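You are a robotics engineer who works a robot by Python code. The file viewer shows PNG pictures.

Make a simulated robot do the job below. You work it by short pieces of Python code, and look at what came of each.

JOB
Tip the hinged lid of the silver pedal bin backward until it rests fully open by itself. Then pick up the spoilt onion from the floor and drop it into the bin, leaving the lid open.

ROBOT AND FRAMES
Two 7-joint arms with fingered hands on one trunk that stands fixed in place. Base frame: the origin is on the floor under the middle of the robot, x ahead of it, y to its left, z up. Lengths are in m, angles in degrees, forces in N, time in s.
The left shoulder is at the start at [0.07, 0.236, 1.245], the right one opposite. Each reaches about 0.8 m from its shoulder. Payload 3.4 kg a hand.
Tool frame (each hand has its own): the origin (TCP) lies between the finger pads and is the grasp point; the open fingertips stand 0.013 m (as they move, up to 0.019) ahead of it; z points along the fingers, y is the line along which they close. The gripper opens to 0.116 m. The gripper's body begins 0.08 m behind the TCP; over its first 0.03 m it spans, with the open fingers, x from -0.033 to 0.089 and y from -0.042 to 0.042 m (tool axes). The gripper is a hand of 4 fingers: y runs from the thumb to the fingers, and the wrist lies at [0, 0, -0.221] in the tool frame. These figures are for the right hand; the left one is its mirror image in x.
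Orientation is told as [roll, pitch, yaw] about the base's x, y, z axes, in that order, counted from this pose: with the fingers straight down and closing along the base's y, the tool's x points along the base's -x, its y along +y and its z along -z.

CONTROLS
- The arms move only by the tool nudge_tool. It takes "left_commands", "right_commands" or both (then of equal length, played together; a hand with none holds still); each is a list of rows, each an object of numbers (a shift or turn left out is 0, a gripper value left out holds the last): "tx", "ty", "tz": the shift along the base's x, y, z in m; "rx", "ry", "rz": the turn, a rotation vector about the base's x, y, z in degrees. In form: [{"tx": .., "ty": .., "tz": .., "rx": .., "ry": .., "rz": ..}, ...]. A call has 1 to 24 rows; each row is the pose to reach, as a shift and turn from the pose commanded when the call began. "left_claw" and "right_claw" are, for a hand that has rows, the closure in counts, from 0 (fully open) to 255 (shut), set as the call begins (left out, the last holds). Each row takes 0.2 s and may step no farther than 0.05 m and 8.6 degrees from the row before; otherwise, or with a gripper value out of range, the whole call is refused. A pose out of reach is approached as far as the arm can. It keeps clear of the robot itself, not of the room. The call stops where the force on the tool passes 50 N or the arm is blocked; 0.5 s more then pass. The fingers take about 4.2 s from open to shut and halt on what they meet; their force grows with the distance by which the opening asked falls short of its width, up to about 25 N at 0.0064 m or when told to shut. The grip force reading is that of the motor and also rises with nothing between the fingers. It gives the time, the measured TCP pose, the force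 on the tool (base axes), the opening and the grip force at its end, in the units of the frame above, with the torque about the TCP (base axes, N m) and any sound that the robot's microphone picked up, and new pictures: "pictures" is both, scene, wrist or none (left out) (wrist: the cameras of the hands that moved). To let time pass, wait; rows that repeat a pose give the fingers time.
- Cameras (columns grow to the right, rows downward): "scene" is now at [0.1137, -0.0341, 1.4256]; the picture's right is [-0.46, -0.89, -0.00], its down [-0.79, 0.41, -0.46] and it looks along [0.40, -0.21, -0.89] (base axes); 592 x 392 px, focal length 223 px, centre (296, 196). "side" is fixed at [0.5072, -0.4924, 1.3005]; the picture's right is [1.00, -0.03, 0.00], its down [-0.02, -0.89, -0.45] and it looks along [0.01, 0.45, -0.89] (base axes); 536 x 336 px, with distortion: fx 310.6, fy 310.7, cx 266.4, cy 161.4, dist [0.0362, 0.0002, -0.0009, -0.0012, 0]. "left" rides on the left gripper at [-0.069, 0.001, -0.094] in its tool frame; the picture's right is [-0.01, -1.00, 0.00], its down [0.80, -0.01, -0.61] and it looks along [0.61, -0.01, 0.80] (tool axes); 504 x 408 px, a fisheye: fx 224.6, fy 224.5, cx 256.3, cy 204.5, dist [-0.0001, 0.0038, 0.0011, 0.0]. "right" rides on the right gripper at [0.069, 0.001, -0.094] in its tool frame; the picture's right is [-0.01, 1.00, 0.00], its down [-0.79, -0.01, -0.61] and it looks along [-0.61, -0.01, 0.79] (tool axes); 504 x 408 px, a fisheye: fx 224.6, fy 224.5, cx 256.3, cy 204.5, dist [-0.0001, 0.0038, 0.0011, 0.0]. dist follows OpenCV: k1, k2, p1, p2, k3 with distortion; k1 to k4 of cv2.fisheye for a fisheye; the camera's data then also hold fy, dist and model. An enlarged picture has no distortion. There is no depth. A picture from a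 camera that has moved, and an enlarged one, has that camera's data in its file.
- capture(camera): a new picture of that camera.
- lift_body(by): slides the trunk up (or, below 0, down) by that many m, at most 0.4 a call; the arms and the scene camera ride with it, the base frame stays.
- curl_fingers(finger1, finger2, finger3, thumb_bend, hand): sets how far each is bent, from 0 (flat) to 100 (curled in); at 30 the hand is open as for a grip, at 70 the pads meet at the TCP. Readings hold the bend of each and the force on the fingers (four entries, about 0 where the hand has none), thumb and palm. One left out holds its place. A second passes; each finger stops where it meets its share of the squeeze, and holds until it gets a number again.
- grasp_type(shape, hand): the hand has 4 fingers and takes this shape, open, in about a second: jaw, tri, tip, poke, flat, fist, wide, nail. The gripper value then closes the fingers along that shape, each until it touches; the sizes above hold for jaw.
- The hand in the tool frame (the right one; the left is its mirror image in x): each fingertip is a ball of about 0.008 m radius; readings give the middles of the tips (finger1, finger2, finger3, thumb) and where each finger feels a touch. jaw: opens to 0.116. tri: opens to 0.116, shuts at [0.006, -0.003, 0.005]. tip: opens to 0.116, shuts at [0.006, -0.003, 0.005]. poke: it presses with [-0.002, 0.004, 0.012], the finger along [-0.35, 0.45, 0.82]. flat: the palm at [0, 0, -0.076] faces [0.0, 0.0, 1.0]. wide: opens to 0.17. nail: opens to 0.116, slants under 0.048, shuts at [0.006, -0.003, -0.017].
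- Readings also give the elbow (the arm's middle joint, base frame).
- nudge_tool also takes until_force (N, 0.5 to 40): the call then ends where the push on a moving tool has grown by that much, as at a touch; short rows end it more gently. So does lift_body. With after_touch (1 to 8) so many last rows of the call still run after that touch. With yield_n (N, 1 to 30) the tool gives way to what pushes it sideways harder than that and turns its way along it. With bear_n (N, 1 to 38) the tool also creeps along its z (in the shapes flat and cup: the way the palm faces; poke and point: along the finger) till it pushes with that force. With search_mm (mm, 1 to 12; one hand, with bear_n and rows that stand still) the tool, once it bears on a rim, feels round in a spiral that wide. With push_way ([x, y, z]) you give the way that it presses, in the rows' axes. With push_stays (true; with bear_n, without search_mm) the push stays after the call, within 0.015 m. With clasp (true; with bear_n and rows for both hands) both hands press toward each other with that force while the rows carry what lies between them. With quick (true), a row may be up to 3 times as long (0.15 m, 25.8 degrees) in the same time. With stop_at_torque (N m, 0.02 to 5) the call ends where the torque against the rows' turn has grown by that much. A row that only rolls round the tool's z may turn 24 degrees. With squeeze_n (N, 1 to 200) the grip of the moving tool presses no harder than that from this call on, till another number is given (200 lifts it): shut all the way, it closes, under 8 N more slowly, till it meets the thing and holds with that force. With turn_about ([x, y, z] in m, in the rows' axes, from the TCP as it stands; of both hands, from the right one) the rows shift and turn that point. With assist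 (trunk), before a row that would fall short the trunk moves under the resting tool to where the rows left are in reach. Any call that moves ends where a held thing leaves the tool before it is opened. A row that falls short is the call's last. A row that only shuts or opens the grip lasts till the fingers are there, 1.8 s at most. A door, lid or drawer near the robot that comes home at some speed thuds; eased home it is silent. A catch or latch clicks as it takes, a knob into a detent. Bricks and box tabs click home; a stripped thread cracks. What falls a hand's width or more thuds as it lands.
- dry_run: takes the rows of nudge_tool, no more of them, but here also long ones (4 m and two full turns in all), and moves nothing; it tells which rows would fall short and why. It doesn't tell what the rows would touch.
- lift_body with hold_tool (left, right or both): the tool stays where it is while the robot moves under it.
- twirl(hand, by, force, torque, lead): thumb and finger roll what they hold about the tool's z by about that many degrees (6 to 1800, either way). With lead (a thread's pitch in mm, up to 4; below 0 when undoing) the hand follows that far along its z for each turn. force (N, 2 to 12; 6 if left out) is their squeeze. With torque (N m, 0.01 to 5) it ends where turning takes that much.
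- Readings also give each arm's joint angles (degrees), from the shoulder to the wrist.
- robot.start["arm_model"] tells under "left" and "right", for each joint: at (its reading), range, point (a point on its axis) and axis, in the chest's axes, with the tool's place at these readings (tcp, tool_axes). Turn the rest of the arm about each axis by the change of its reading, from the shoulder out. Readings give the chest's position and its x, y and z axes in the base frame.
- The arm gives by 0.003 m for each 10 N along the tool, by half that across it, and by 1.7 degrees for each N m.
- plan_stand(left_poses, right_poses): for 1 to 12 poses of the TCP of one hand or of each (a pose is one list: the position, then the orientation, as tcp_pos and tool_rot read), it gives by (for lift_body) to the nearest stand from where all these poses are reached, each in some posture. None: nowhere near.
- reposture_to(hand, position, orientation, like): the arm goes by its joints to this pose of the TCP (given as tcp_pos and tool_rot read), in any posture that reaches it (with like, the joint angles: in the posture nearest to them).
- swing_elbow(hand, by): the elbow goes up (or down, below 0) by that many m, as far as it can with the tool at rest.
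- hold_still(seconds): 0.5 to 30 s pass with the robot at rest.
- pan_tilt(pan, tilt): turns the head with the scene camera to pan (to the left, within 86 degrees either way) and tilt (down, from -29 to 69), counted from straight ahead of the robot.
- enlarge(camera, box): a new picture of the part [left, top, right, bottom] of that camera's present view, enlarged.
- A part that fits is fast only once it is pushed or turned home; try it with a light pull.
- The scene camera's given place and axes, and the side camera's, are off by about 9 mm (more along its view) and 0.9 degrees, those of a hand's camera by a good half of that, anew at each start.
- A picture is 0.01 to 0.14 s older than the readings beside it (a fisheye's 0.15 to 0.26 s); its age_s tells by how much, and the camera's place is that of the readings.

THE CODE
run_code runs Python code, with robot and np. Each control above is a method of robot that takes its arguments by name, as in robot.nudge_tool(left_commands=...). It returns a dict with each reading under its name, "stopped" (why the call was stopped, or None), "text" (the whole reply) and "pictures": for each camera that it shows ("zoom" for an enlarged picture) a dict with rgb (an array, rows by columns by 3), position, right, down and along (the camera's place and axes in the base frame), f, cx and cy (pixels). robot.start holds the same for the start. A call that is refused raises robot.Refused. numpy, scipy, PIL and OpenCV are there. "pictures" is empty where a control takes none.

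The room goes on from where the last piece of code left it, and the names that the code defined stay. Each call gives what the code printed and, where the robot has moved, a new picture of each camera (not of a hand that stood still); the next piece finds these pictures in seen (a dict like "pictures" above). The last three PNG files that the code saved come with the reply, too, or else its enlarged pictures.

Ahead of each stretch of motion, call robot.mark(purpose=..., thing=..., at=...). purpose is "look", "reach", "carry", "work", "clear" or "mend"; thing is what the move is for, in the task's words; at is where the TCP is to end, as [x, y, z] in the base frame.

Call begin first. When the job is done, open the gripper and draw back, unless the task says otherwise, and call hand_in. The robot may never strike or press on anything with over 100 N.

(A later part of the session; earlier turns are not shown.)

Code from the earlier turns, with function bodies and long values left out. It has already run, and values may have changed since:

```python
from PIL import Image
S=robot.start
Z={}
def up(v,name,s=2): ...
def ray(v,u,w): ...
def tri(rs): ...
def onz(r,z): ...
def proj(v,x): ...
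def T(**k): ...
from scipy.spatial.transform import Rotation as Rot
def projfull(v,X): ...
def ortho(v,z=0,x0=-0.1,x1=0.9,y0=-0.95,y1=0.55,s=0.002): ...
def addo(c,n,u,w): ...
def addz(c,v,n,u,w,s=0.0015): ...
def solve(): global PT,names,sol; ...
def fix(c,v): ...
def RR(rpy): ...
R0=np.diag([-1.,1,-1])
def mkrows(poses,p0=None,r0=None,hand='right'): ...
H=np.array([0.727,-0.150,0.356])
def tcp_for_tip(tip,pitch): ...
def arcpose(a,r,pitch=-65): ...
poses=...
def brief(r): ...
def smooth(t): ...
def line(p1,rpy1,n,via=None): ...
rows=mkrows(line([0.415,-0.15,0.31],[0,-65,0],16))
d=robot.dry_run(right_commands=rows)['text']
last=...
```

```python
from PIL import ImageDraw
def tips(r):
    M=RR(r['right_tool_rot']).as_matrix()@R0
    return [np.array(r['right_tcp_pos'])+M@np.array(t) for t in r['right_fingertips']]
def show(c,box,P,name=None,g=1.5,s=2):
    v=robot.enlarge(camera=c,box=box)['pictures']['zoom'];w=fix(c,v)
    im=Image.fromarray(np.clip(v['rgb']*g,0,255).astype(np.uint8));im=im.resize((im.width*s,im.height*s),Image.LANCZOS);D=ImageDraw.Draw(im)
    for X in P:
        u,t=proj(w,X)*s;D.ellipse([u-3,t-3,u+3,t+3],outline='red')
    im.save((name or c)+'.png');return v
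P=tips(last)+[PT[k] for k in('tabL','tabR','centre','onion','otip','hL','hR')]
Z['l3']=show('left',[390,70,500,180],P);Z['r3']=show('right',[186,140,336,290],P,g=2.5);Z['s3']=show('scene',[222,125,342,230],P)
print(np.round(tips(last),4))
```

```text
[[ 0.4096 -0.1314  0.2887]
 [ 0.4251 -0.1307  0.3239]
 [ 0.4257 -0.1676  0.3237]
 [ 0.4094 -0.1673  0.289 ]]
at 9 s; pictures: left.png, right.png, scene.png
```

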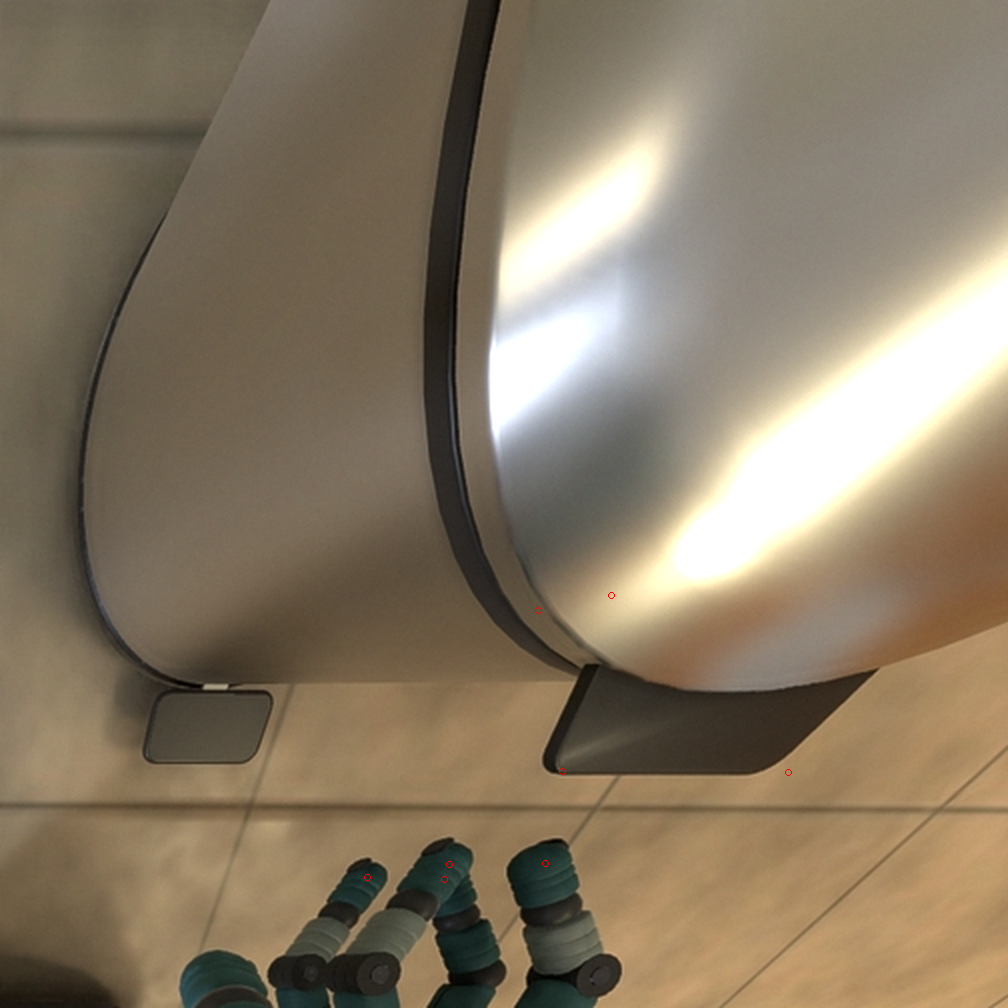

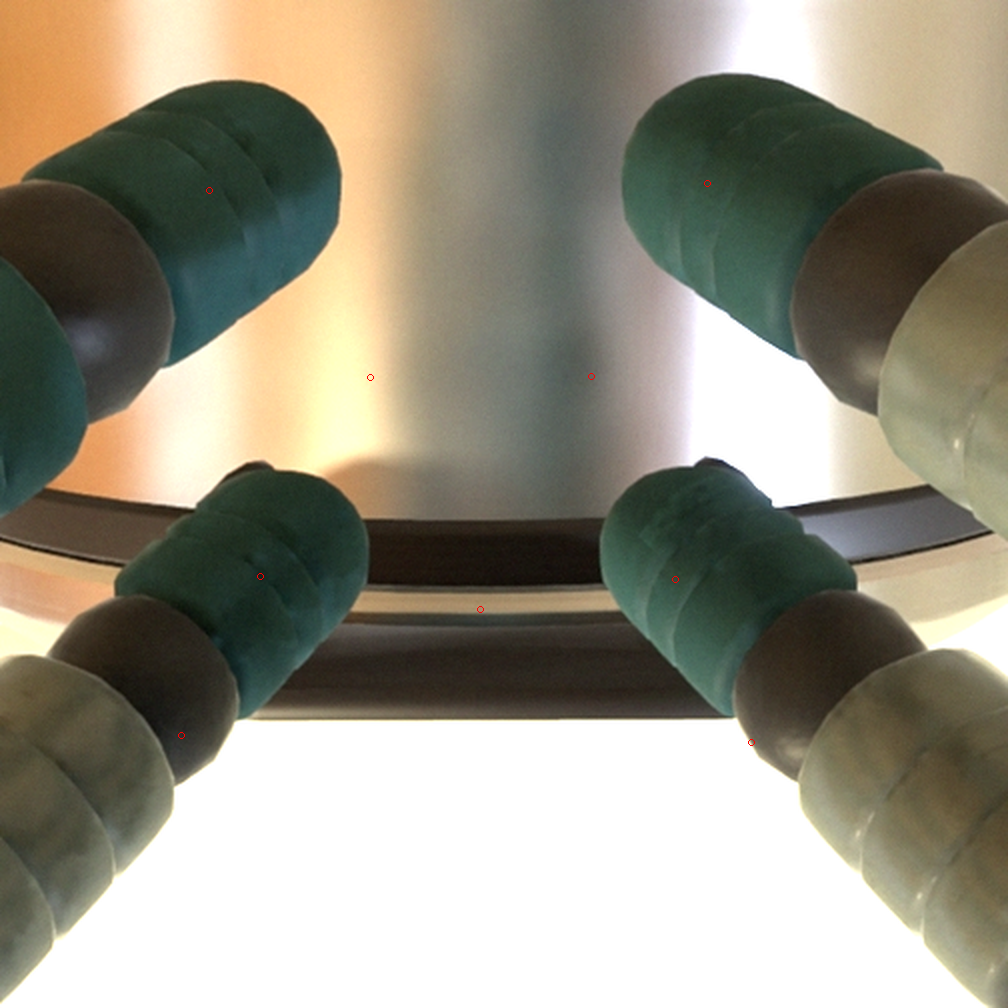

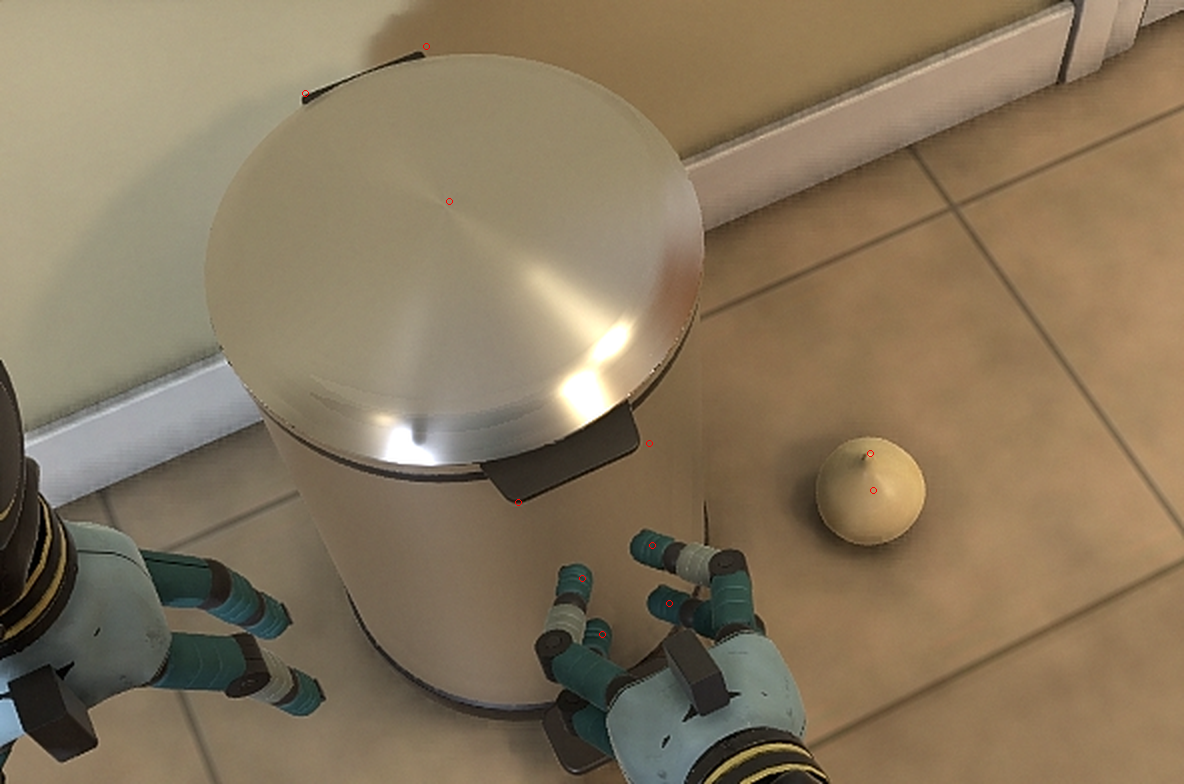

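```python
H=np.array([0.724,-0.149,0.353])
p1=tcp_for_tip([0.4685,-0.149,0.328],-65)
robot.mark(purpose='reach',thing='lid of the silver pedal bin',at=[float(a) for a in p1])
cmd=(np.array([0.4145,-0.15,0.3095]),RR([0,-65,0]))
ps=[(cmd[0]+(p1-cmd[0])*smooth(i/5),cmd[1]) for i in range(1,6)]
last=robot.nudge_tool(right_commands=mkrows(ps,*cmd));brief(last);print(np.round(tips(last),4))
cmd=ps[-1]
if last['stopped'] is None and np.linalg.norm(last['right_ft_force'])<2:
    ps=[]
    for i in range(1,25):
        t=i/24;s=0.35*t+0.65*smooth(t);a=-5.5+s*(72+5.5)
        ps.append(arcpose(a,np.interp(a,[-6,0,8,35],[0.2567,0.2555,0.2555,0.253])))
    robot.mark(purpose='work',thing='lid of the silver pedal bin',at=[float(a) for a in ps[-1][0]])
    last=robot.nudge_tool(right_commands=mkrows(ps,*cmd));print(last['text']);print(np.round(tips(last),4));cmd=ps[-1]
```

```text
{'stopped': None, 'time': 10.2, 'left_tcp_pos': [0.405, 0.0661, 0.425], 'right_tcp_pos': [0.4559, -0.149, 0.3114], 'right_tool_rot': [-0.5, -65.0, 0.2], 'right_ft_force': [1.0, 0.1, 0.3], 'right_ft_torque': [-0.01, -0.01, 0.01], 'right_opening': 0.0205, 'right_grasp_force': 0.1, 'right_shape': 'jaw', 'right_bend': [63.0, 63.0, 63.0, 63.0], 'right_finger forces': [0.0, 0.0, 0.1, 0.0, 0.1, 0.1], 'right_fingertips': [[0.0193, 0.0182, 0.0052], [-0.0191, 0.0188, 0.0045], [-0.0191, -0.0181, 0.0053], [0.0192, -0.0177, 0.0051]], 'right_joint angles': [-1.7, 23.2, -51.8, 78.3, -70.8, -41.8, 18.3], 'right_elbow': [0.0821, -0.3254, 0.5834], 'trunk travel left (down, up)': [-0.352, 0.588], 'chest position': [0.0016, -0.0006, 0.8444]}
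[[ 0.4525 -0.1309  0.2916]
 [ 0.4681 -0.1302  0.3267]
 [ 0.4687 -0.1671  0.3265]
 [ 0.4523 -0.1668  0.2919]]
time: 16.1
left_tcp_pos: [0.405, 0.066, 0.425]
left_tool_rot: [0.1, 0.1, 0.0]
left_ft_force: [-0.6, 0.1, 0.2]
left_ft_torque: [0.02, -0.03, -0.01]
left_opening: 0.1159
left_grasp_force: 0.0
left_shape: jaw
left_bend: [30.0, 30.0, 30.0, 30.0]
left_finger forces: [0.1, 0.0, 0.1, 0.1, 0.0, 0.0]
left_fingertips: [[-0.0194, 0.0661, 0.0056], [0.0184, 0.0661, 0.0047], [0.019, -0.0664, 0.005], [-0.0183, -0.0672, 0.0048]]
left_joint angles: [7.7, -7.8, -24.0, 97.7, -4.2, -108.0, 113.5]
left_elbow: [0.1306, 0.1872, 0.5801]
right_tcp_pos: [0.6338, -0.1497, 0.5783]
right_tool_rot: [-0.5, -65.0, 0.2]
right_ft_force: [0.2, -0.6, 0.0]
right_ft_torque: [0.01, 0.02, -0.01]
right_opening: 0.0199
right_grasp_force: 0.1
right_shape: jaw
right_bend: [63.0, 63.0, 63.0, 63.0]
right_finger forces: [0.0, 0.1, 0.0, 0.1, 0.1, 0.0]
right_fingertips: [[0.0193, 0.0182, 0.0052], [-0.0191, 0.0179, 0.0054], [-0.0191, -0.0181, 0.0053], [0.0192, -0.0177, 0.0051]]
right_joint angles: [26.3, 27.1, -41.9, 101.8, -10.7, -57.2, -36.3]
right_elbow: [0.2001, -0.3411, 0.63]
right joints allow a turn about the tool's z of: [110.0, -210.0]
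trunk travel left (down, up): [-0.352, 0.588]
chest position: [0.002, -0.0008, 0.8448]
chest axes: [[1.0, 0.0, -0.0022], [0.0, 1.0, 0.0006], [0.0022, -0.0006, 1.0]]
head pan, tilt: [-27.7, 62.8]
[[ 0.6304 -0.1316  0.5585]
 [ 0.6468 -0.1318  0.5933]
 [ 0.6466 -0.1678  0.5934]
 [ 0.6302 -0.1675  0.5588]]
at 16 s; pictures: scene, right, side
```

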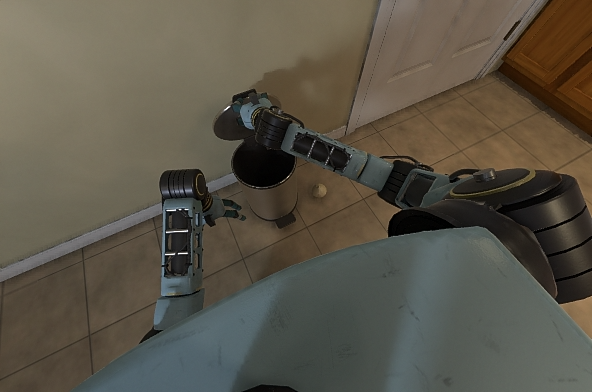

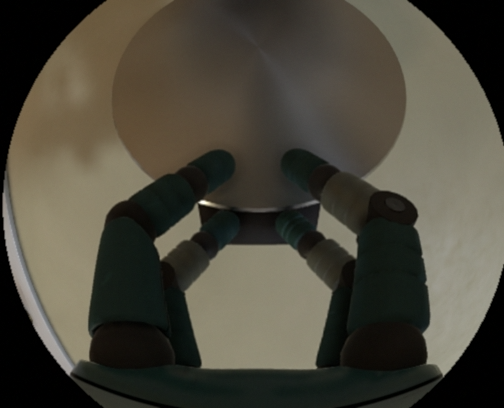

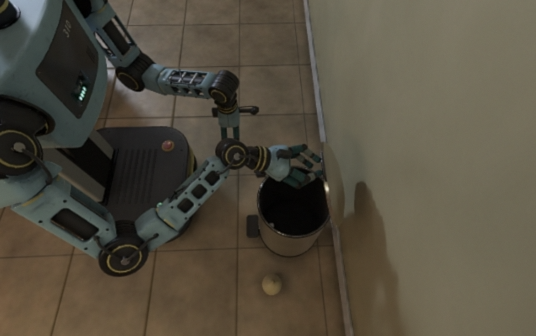

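```python
ps=[arcpose(a,0.253) for a in np.linspace(72,92,19)[1:]]
robot.mark(purpose='work',thing='lid of the silver pedal bin',at=[float(a) for a in ps[-1][0]])
last=robot.nudge_tool(right_commands=mkrows(ps,*cmd),until_force=2.5);print(last['text']);print(np.round(tips(last),4));cmd=ps[-1]
def lidpts(a):
    return [H+Rot.from_rotvec([0,a,0],degrees=True).apply(np.array([0.4596,y,0.353])-H) for y in(-0.116,-0.182)]
P=tips(last)+lidpts(90)+lidpts(100)+lidpts(110)
Z['s4']=show('side',[250,130,400,260],P);Z['c4']=show('scene',[195,60,325,190],P);Z['r4']=show('right',[166,120,346,300],P,g=2)
```

```text
time: 20.1
left_tcp_pos: [0.405, 0.0661, 0.425]
left_tool_rot: [0.1, 0.1, 0.0]
left_ft_force: [1.3, -0.1, -0.5]
left_ft_torque: [-0.01, -0.01, -0.02]
left_opening: 0.1159
left_grasp_force: 0.1
left_shape: jaw
left_bend: [30.0, 30.0, 30.0, 30.0]
left_finger forces: [0.0, 0.1, 0.0, 0.0, 0.1, 0.1]
left_fingertips: [[-0.0194, 0.0661, 0.0056], [0.0184, 0.0661, 0.0047], [0.019, -0.0664, 0.005], [-0.0183, -0.0672, 0.0048]]
left_joint angles: [7.7, -7.8, -24.0, 97.8, -4.2, -108.0, 113.5]
left_elbow: [0.1306, 0.1872, 0.5801]
right_tcp_pos: [0.7186, -0.1506, 0.5895]
right_tool_rot: [-0.5, -65.0, 0.2]
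right_ft_force: [-0.3, -0.3, -0.3]
right_ft_torque: [0.0, -0.03, 0.02]
right_opening: 0.0199
right_grasp_force: 0.1
right_shape: jaw
right_bend: [63.0, 63.0, 63.0, 63.0]
right_finger forces: [0.1, 0.0, 0.0, 0.1, 0.1, 0.1]
right_fingertips: [[0.0193, 0.0182, 0.0052], [-0.0194, 0.0186, 0.0039], [-0.0191, -0.0181, 0.0053], [0.0192, -0.0177, 0.0051]]
right_joint angles: [40.4, 18.6, -42.3, 78.5, -5.4, -48.6, -41.2]
right_elbow: [0.2593, -0.3042, 0.6578]
right joints allow a turn about the tool's z of: [110.0, -210.0]
trunk travel left (down, up): [-0.352, 0.588]
chest position: [0.0023, -0.0007, 0.8448]
chest axes: [[1.0, 0.0, -0.0026], [0.0, 1.0, 0.0005], [0.0026, -0.0005, 1.0]]
head pan, tilt: [-27.7, 62.8]
[[ 0.7152 -0.1325  0.5697]
 [ 0.7304 -0.132   0.6054]
 [ 0.7314 -0.1687  0.6046]
 [ 0.715  -0.1684  0.57  ]]
at 20 s; pictures: scene, right, side, side.png, scene.png, right.png
```

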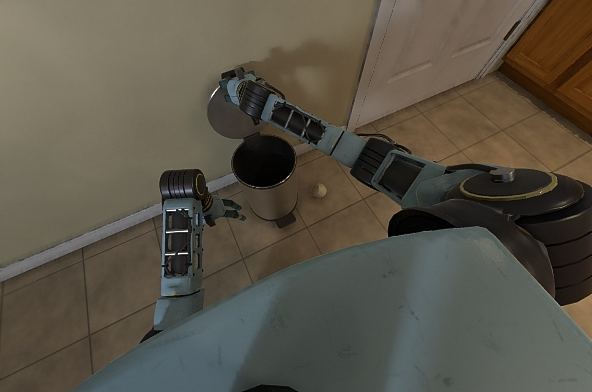

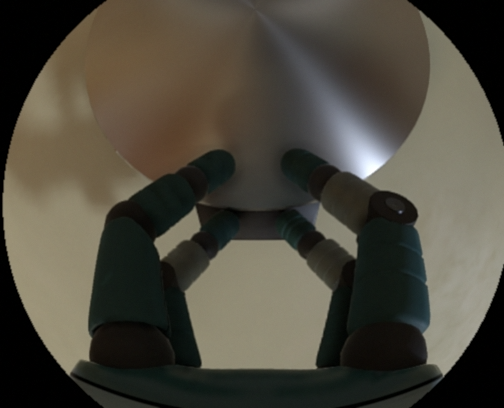

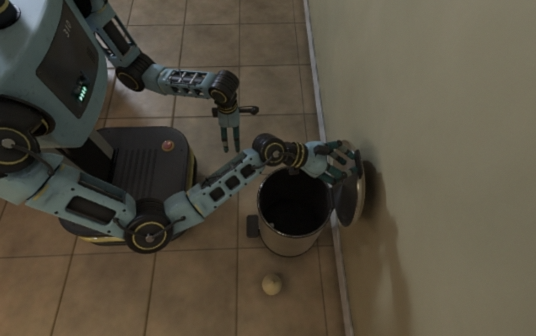

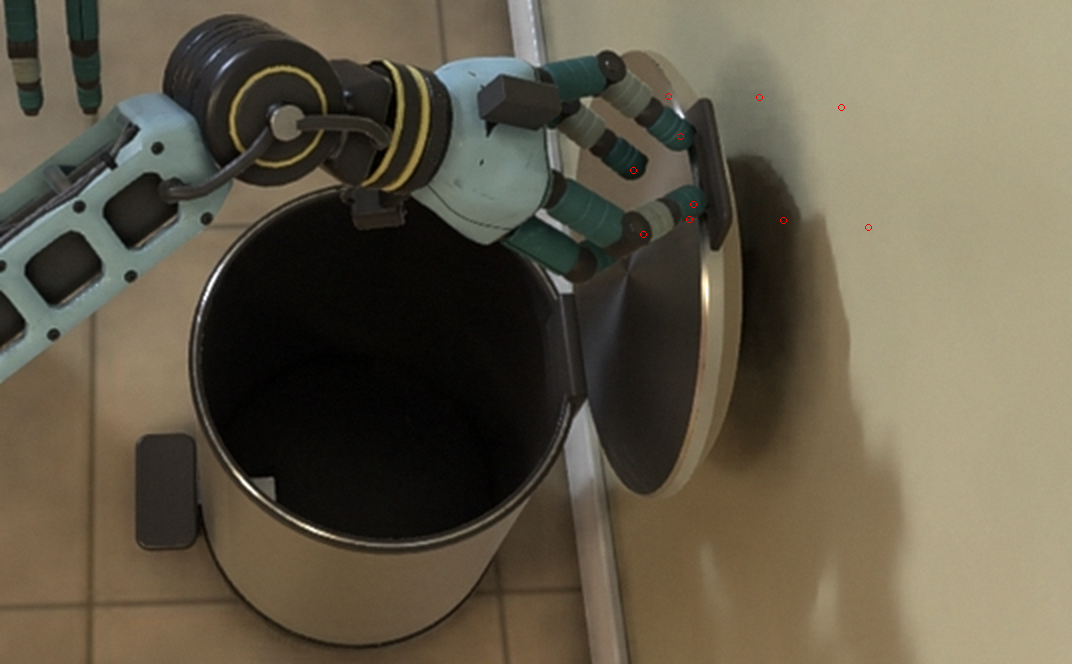

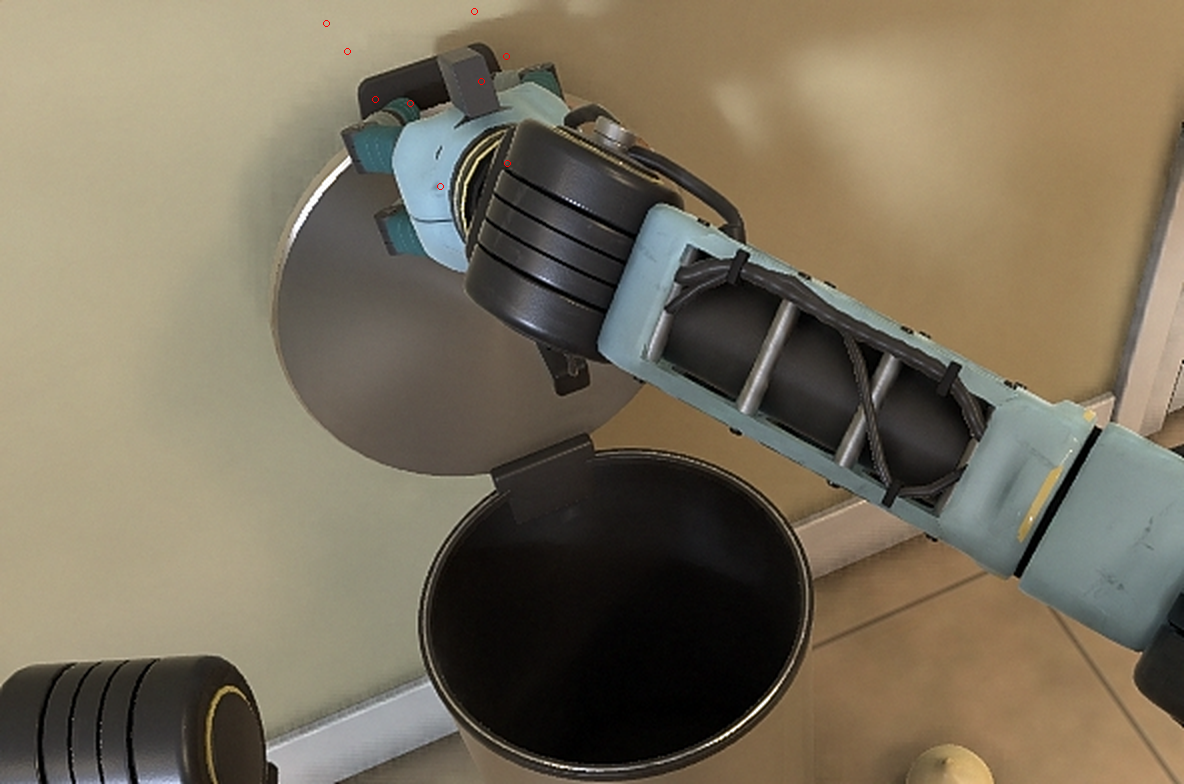

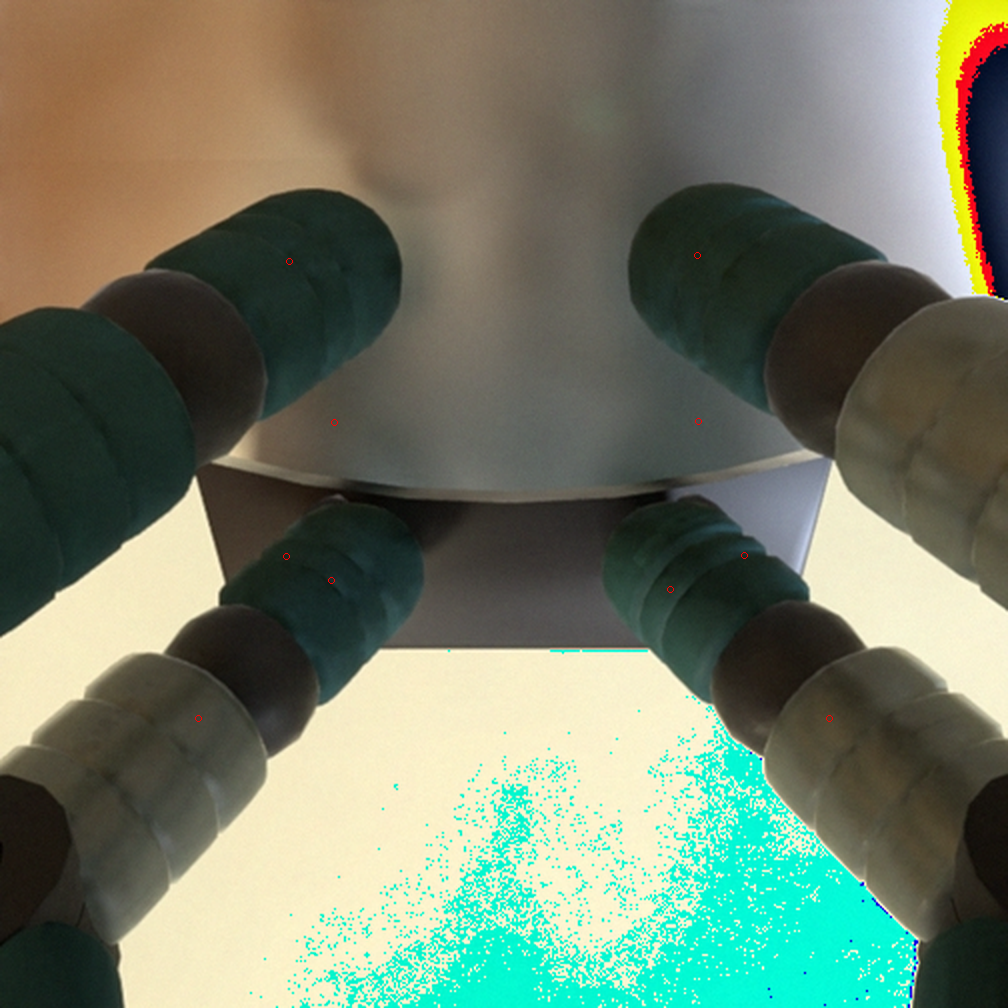

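```python
ps=[arcpose(a,0.253) for a in np.linspace(92,100,17)[1:]]
robot.mark(purpose='work',thing='lid of the silver pedal bin',at=[float(a) for a in ps[-1][0]])
last=robot.nudge_tool(right_commands=mkrows(ps,*cmd),until_force=1.5);print(last['text']);print(np.round(tips(last),4));cmd=ps[-1]
P=tips(last)+lidpts(90)+lidpts(100)+lidpts(110)
Z['s5']=show('side',[250,130,400,260],P);Z['c5']=show('scene',[195,60,325,190],P);Z['r5']=show('right',[166,120,346,300],P,g=1.6)
```

```text
time: 21.8
left_tcp_pos: [0.4051, 0.0661, 0.425]
left_tool_rot: [0.1, 0.1, 0.0]
left_ft_force: [0.3, 0.1, 0.3]
left_ft_torque: [-0.05, 0.01, 0.02]
left_opening: 0.1159
left_grasp_force: 0.2
left_shape: jaw
left_bend: [30.0, 30.0, 30.0, 30.0]
left_finger forces: [0.1, 0.0, 0.0, 0.0, 0.1, 0.0]
left_fingertips: [[-0.0194, 0.0661, 0.0056], [0.0184, 0.0661, 0.0047], [0.019, -0.0664, 0.005], [-0.0183, -0.0672, 0.0048]]
left_joint angles: [7.7, -7.8, -24.0, 97.8, -4.2, -108.0, 113.5]
left_elbow: [0.1306, 0.1872, 0.5801]
right_tcp_pos: [0.7275, -0.1484, 0.5897]
right_tool_rot: [-0.5, -65.0, 0.2]
right_ft_force: [-0.1, 0.7, -0.3]
right_ft_torque: [0.0, -0.03, 0.0]
right_opening: 0.0206
right_grasp_force: 0.1
right_shape: jaw
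right_bend: [63.0, 63.0, 63.0, 63.0]
right_finger forces: [0.0, 0.1, 0.2, 0.0, 0.0, 0.1]
right_fingertips: [[0.0193, 0.0182, 0.0052], [-0.0194, 0.0186, 0.0039], [-0.0191, -0.0181, 0.0053], [0.0192, -0.0177, 0.0051]]
right_joint angles: [41.8, 17.5, -42.4, 75.8, -5.2, -47.6, -41.5]
right_elbow: [0.2606, -0.3015, 0.6591]
right joints allow a turn about the tool's z of: [110.0, -210.0]
trunk travel left (down, up): [-0.352, 0.588]
chest position: [0.0023, -0.0007, 0.8449]
chest axes: [[1.0, 0.0001, -0.0026], [-0.0001, 1.0, 0.0005], [0.0026, -0.0005, 1.0]]
head pan, tilt: [-27.7, 62.8]
stopped in row 6 (right hand): the force on the tool changed by as much as was asked; the commanded pose now lies on the row's line, as far along as the tool got
[[ 0.7241 -0.1303  0.5699]
 [ 0.7393 -0.1298  0.6056]
 [ 0.7403 -0.1665  0.6048]
 [ 0.7239 -0.1662  0.5702]]
at 22 s; pictures: scene, right, side, side.png, scene.png, right.png
```

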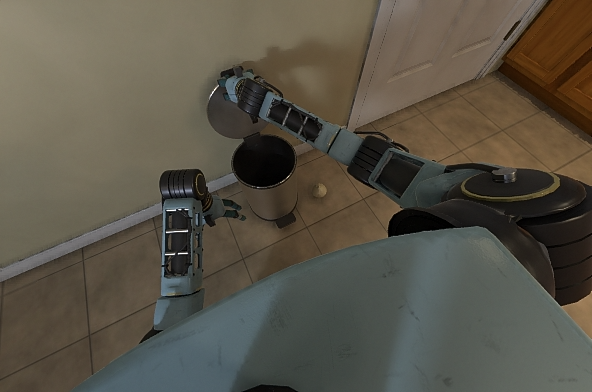

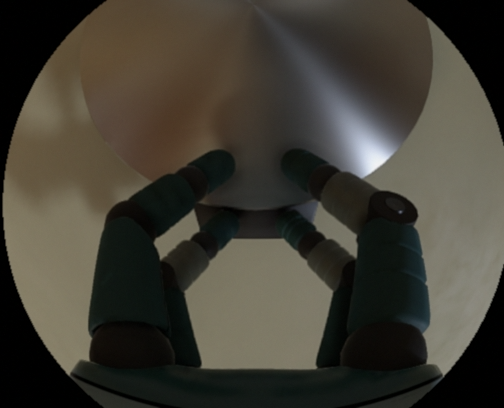

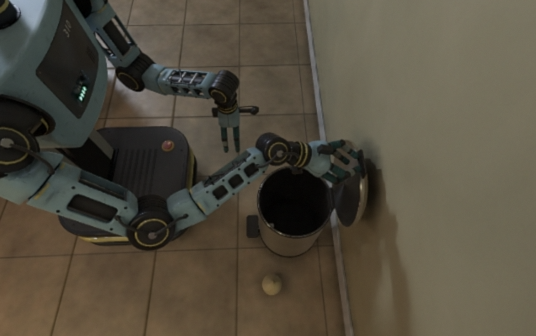

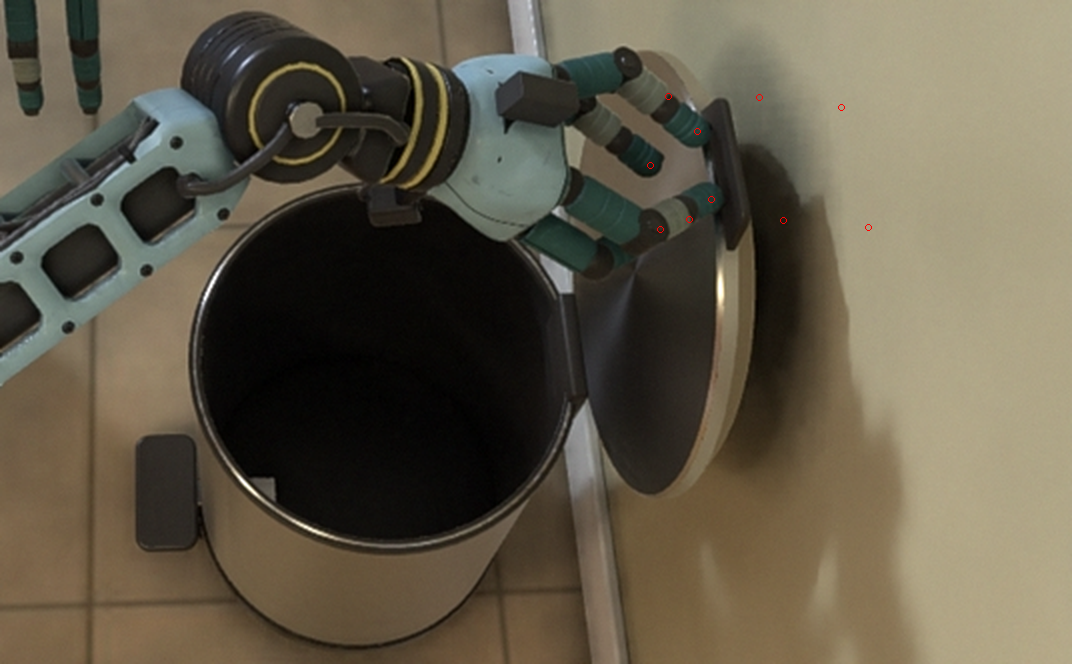

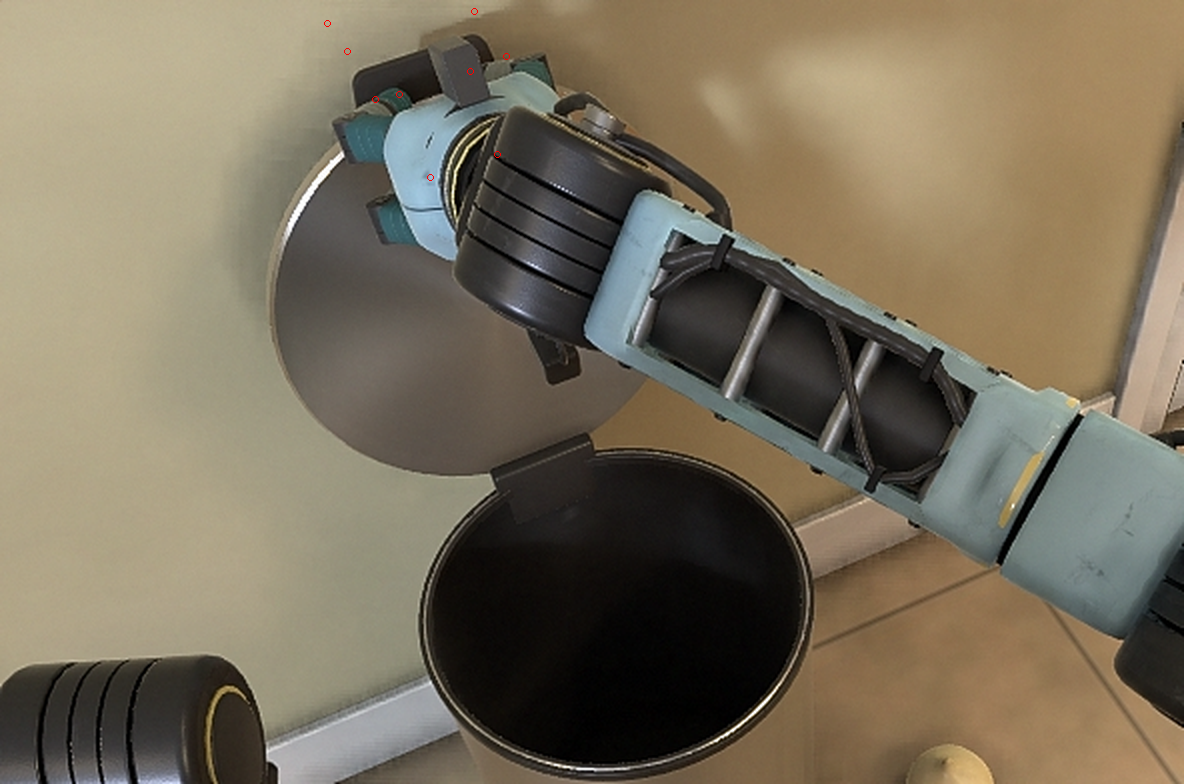

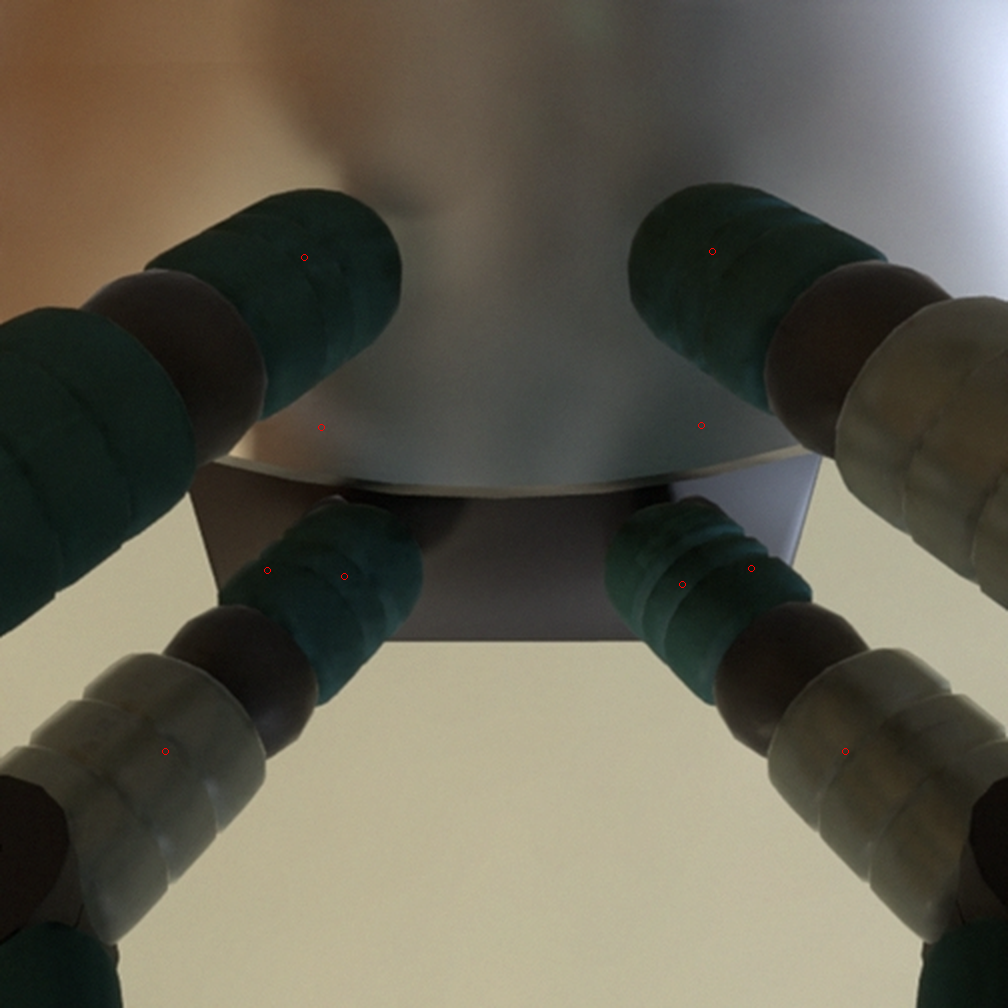

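```python
cmd=arcpose(94,0.253)
ps=[arcpose(a,0.252) for a in np.linspace(94,100,13)[1:]]
robot.mark(purpose='work',thing='lid of the silver pedal bin',at=[float(a) for a in ps[-1][0]])
last=robot.nudge_tool(right_commands=mkrows(ps,*cmd),until_force=2.5);print(last['text']);print(np.round(tips(last),4));cmd=ps[-1]
P=tips(last)+lidpts(90)+lidpts(100)+lidpts(110)
Z['s6']=show('side',[250,130,400,260],P);Z['c6']=show('scene',[195,60,325,190],P);Z['r6']=show('right',[166,120,346,300],P,g=1.6)
```

```text
time: 22.8
left_tcp_pos: [0.405, 0.0661, 0.4251]
left_tool_rot: [0.1, 0.1, 0.0]
left_ft_force: [0.6, -0.7, -0.1]
left_ft_torque: [-0.01, 0.02, -0.02]
left_opening: 0.1159
left_grasp_force: 0.0
left_shape: jaw
left_bend: [30.0, 30.0, 30.0, 30.0]
left_finger forces: [0.0, 0.0, 0.1, 0.0, 0.0, 0.1]
left_fingertips: [[-0.0194, 0.0661, 0.0056], [0.0184, 0.0661, 0.0047], [0.019, -0.0664, 0.005], [-0.0183, -0.0672, 0.0048]]
left_joint angles: [7.7, -7.8, -24.0, 97.8, -4.2, -108.0, 113.5]
left_elbow: [0.1306, 0.1872, 0.5801]
right_tcp_pos: [0.7275, -0.1483, 0.5889]
right_tool_rot: [-0.5, -65.0, 0.2]
right_ft_force: [-1.7, -1.2, -0.1]
right_ft_torque: [0.0, -0.02, 0.04]
right_opening: 0.0206
right_grasp_force: 0.2
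right_shape: jaw
right_bend: [63.0, 63.0, 63.0, 63.0]
right_finger forces: [0.1, 1.3, 0.2, 0.1, 0.1, 0.0]
right_fingertips: [[0.0193, 0.0182, 0.0052], [-0.0194, 0.0186, 0.0039], [-0.0191, -0.0181, 0.0053], [0.0192, -0.0177, 0.0051]]
right_touch: [-, [-0.0233, 0.0197, 0.0138], -, -]
right_joint angles: [41.7, 17.5, -42.4, 75.7, -5.4, -47.4, -41.4]
right_elbow: [0.2606, -0.3015, 0.6591]
right joints allow a turn about the tool's z of: [110.0, -210.0]
trunk travel left (down, up): [-0.352, 0.588]
chest position: [0.0022, -0.0007, 0.8448]
chest axes: [[1.0, 0.0, -0.0024], [0.0, 1.0, 0.0005], [0.0024, -0.0005, 1.0]]
head pan, tilt: [-27.7, 62.8]
stopped in row 2 (right hand): the force on the tool changed by as much as was asked; the commanded pose now lies on the row's line, as far along as the tool got
[[ 0.7241 -0.1302  0.5691]
 [ 0.7393 -0.1297  0.6048]
 [ 0.7403 -0.1664  0.604 ]
 [ 0.7239 -0.1661  0.5694]]
at 23 s; pictures: scene, side, side.png, scene.png, right.png
```

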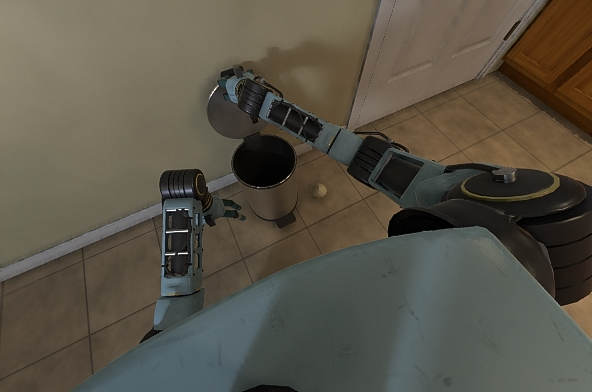

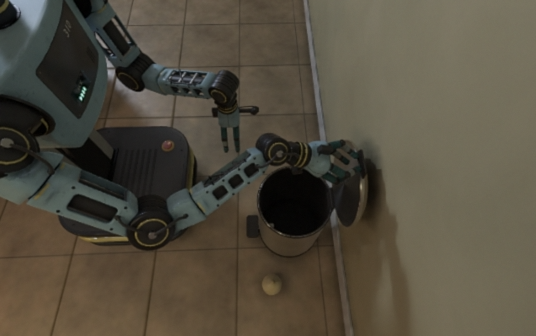

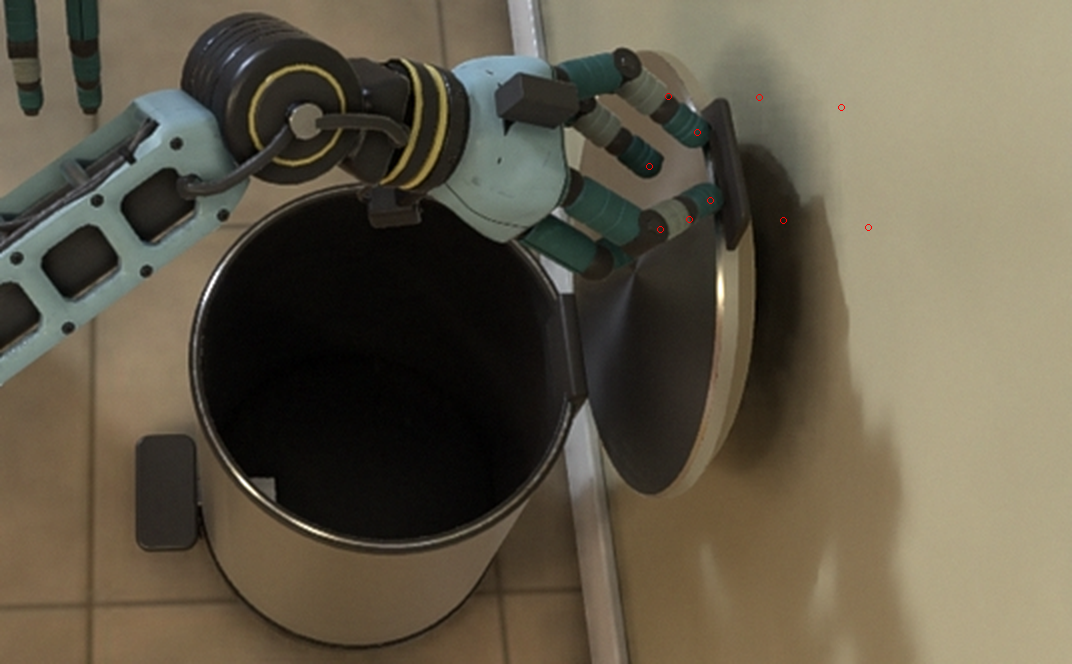

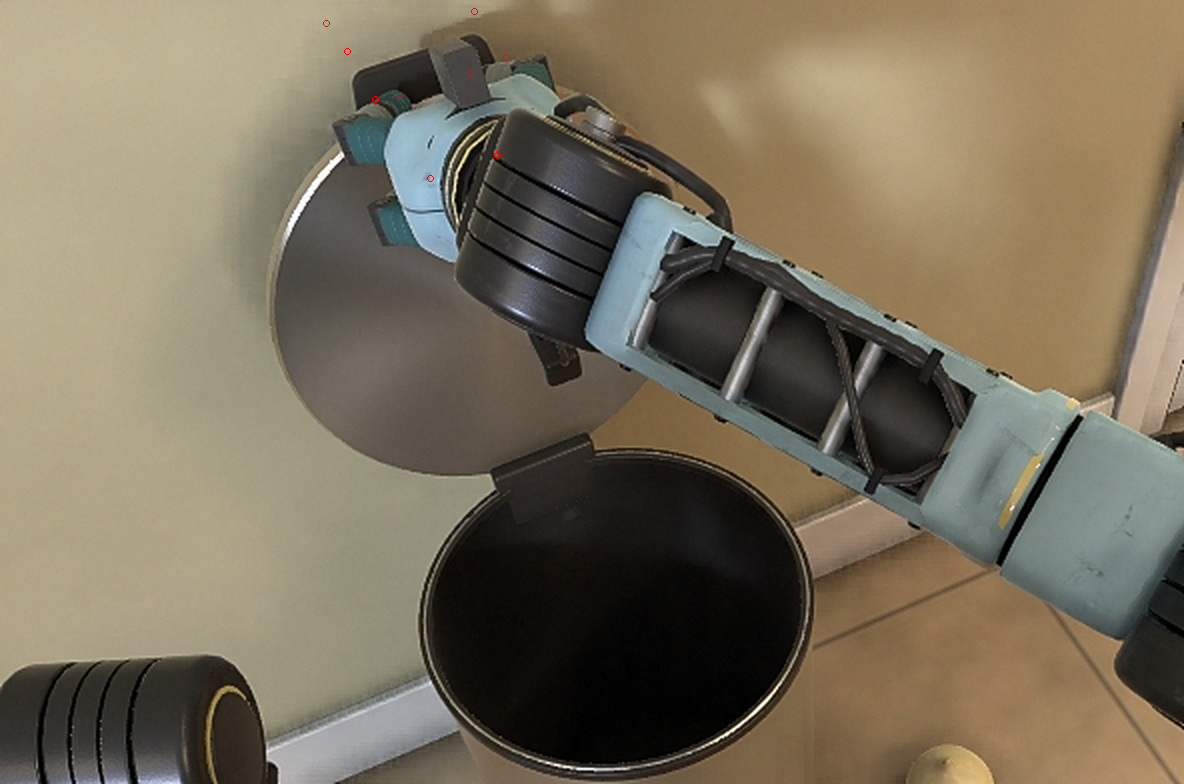

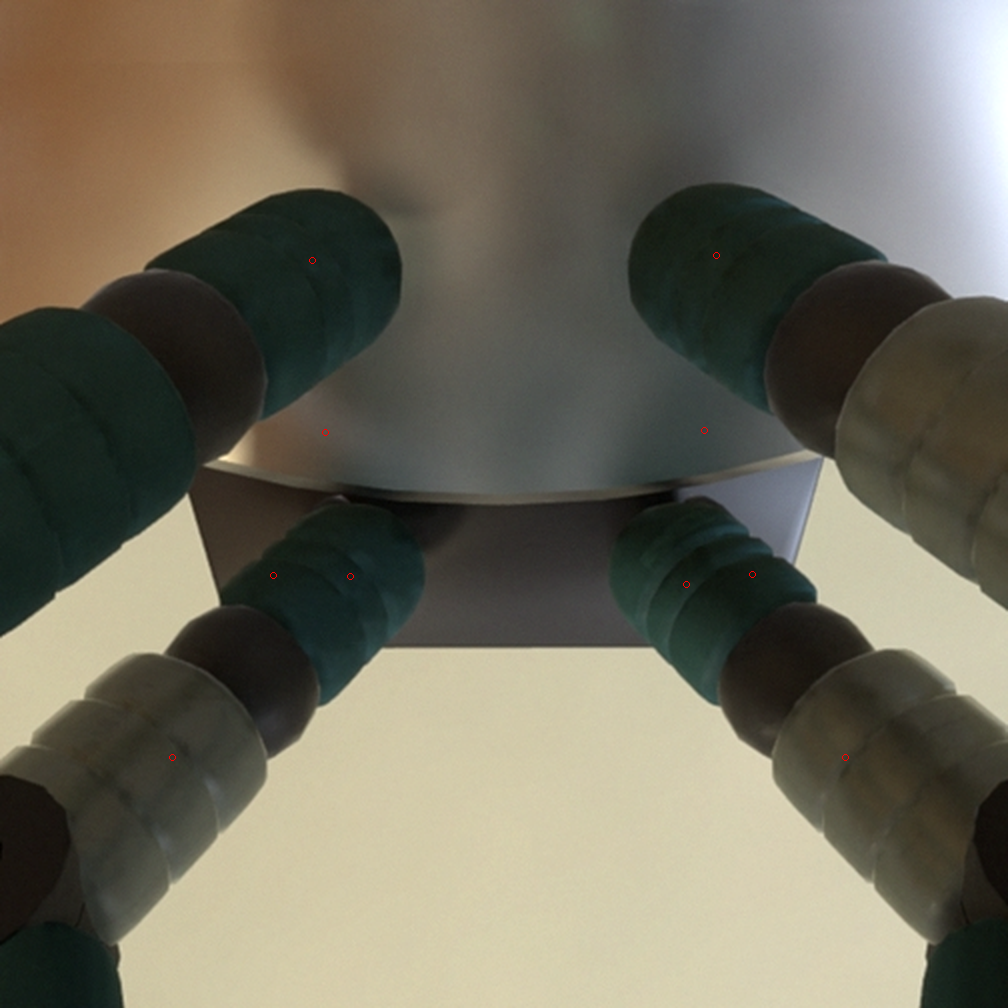

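```python
addz('scene',Z['s3'],'onion',871/2,491/2);addz('scene',Z['s3'],'otip',866/2,454/2);addz('scene',Z['s3'],'centre',448/2,203/2)
solve()
ON=np.array([PT['onion'][0],PT['onion'][1],0.033]);G=[0,-35,-10]
zt=(RR(G).as_matrix()@R0)[:,2]
DZ=0.21
pre=ON-0.10*zt+[0,0,DZ]
ps=line(pre,G,20,via=[[0.58,-0.15,0.61],[0.46,-0.37,0.58]])
hand=np.array([[x,y,z] for x in(-.033,.033) for y in(-.074,0,.074) for z in(.015,-.05,-.12)]+[[.089,y,z] for y in(-.02,.02) for z in(-.08,-.11)])
def binclear(ps,hand=hand):
    out=[]
    for p,r in ps:
        W=p+hand@(r.as_matrix()@R0).T
        dr=np.hypot(W[:,0]-0.603,W[:,1]+0.149)-0.12;dz=np.maximum(W[:,2]-0.35,0)
        out.append(np.hypot(dr,dz).min())
    return np.round(out,3)
print(pre,binclear(ps))
print(robot.dry_run(right_commands=mkrows(ps+[(ON+[0,0,DZ],RR(G)),(ON+[0,0,DZ]+0.01*zt,RR(G))]))['text'])
```

```text
cost 25.319494026695907 225 2.270565032688515
[[ 0.0078 -0.0038 -0.0118 -0.0173 -0.0164 -0.0075]
 [-0.0032 -0.004   0.0038  0.0001 -0.0008  0.0013]
 [-0.0009  0.0005 -0.0072  0.0009  0.0002  0.0003]
 [ 0.0001 -0.0025  0.01    0.0006 -0.0054  0.0024]] [ 0.3917 -0.2314  0.3289  0.0039]
centre [ 0.6044 -0.1489  0.3909] [0.0028 0.0023 0.0024]
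green [ 0.1398 -0.1224  0.2483] [0.003  0.0025 0.0034]
hL [ 0.7263 -0.1152  0.3597] [0.0035 0.0027 0.0037]
hR [ 0.7267 -0.1831  0.3597] [0.0036 0.0027 0.0037]
onion [ 0.5267 -0.3727  0.0275] [0.0035 0.0029 0.0052]
otip [ 0.5294 -0.3663  0.0806] [0.0034 0.0028 0.0048]
pedal [ 0.4553 -0.1491  0.0438] [0.0032 0.0027 0.0038]
red [0.1385 0.1194 0.2555] [0.0032 0.0028 0.0038]
tabL [ 0.4598 -0.1159  0.3555] [0.0026 0.0022 0.0025]
tabR [ 0.4602 -0.1832  0.3547] [0.0026 0.0023 0.0025]
[ 0.47025165 -0.36277026  0.3249152 ] [0.203 0.204 0.206 0.208 0.209 0.208 0.204 0.199 0.191 0.176 0.159 0.135
 0.113 0.093 0.079 0.072 0.056 0.05  0.05  0.05 ]
every row is in reach
right fingertips at the last pose, as now bent (base frame): [[0.523, -0.353, 0.22], [0.553, -0.359, 0.243], [0.547, -0.395, 0.242], [0.517, -0.39, 0.22]]
at 23 s; pictures: scene, side
```

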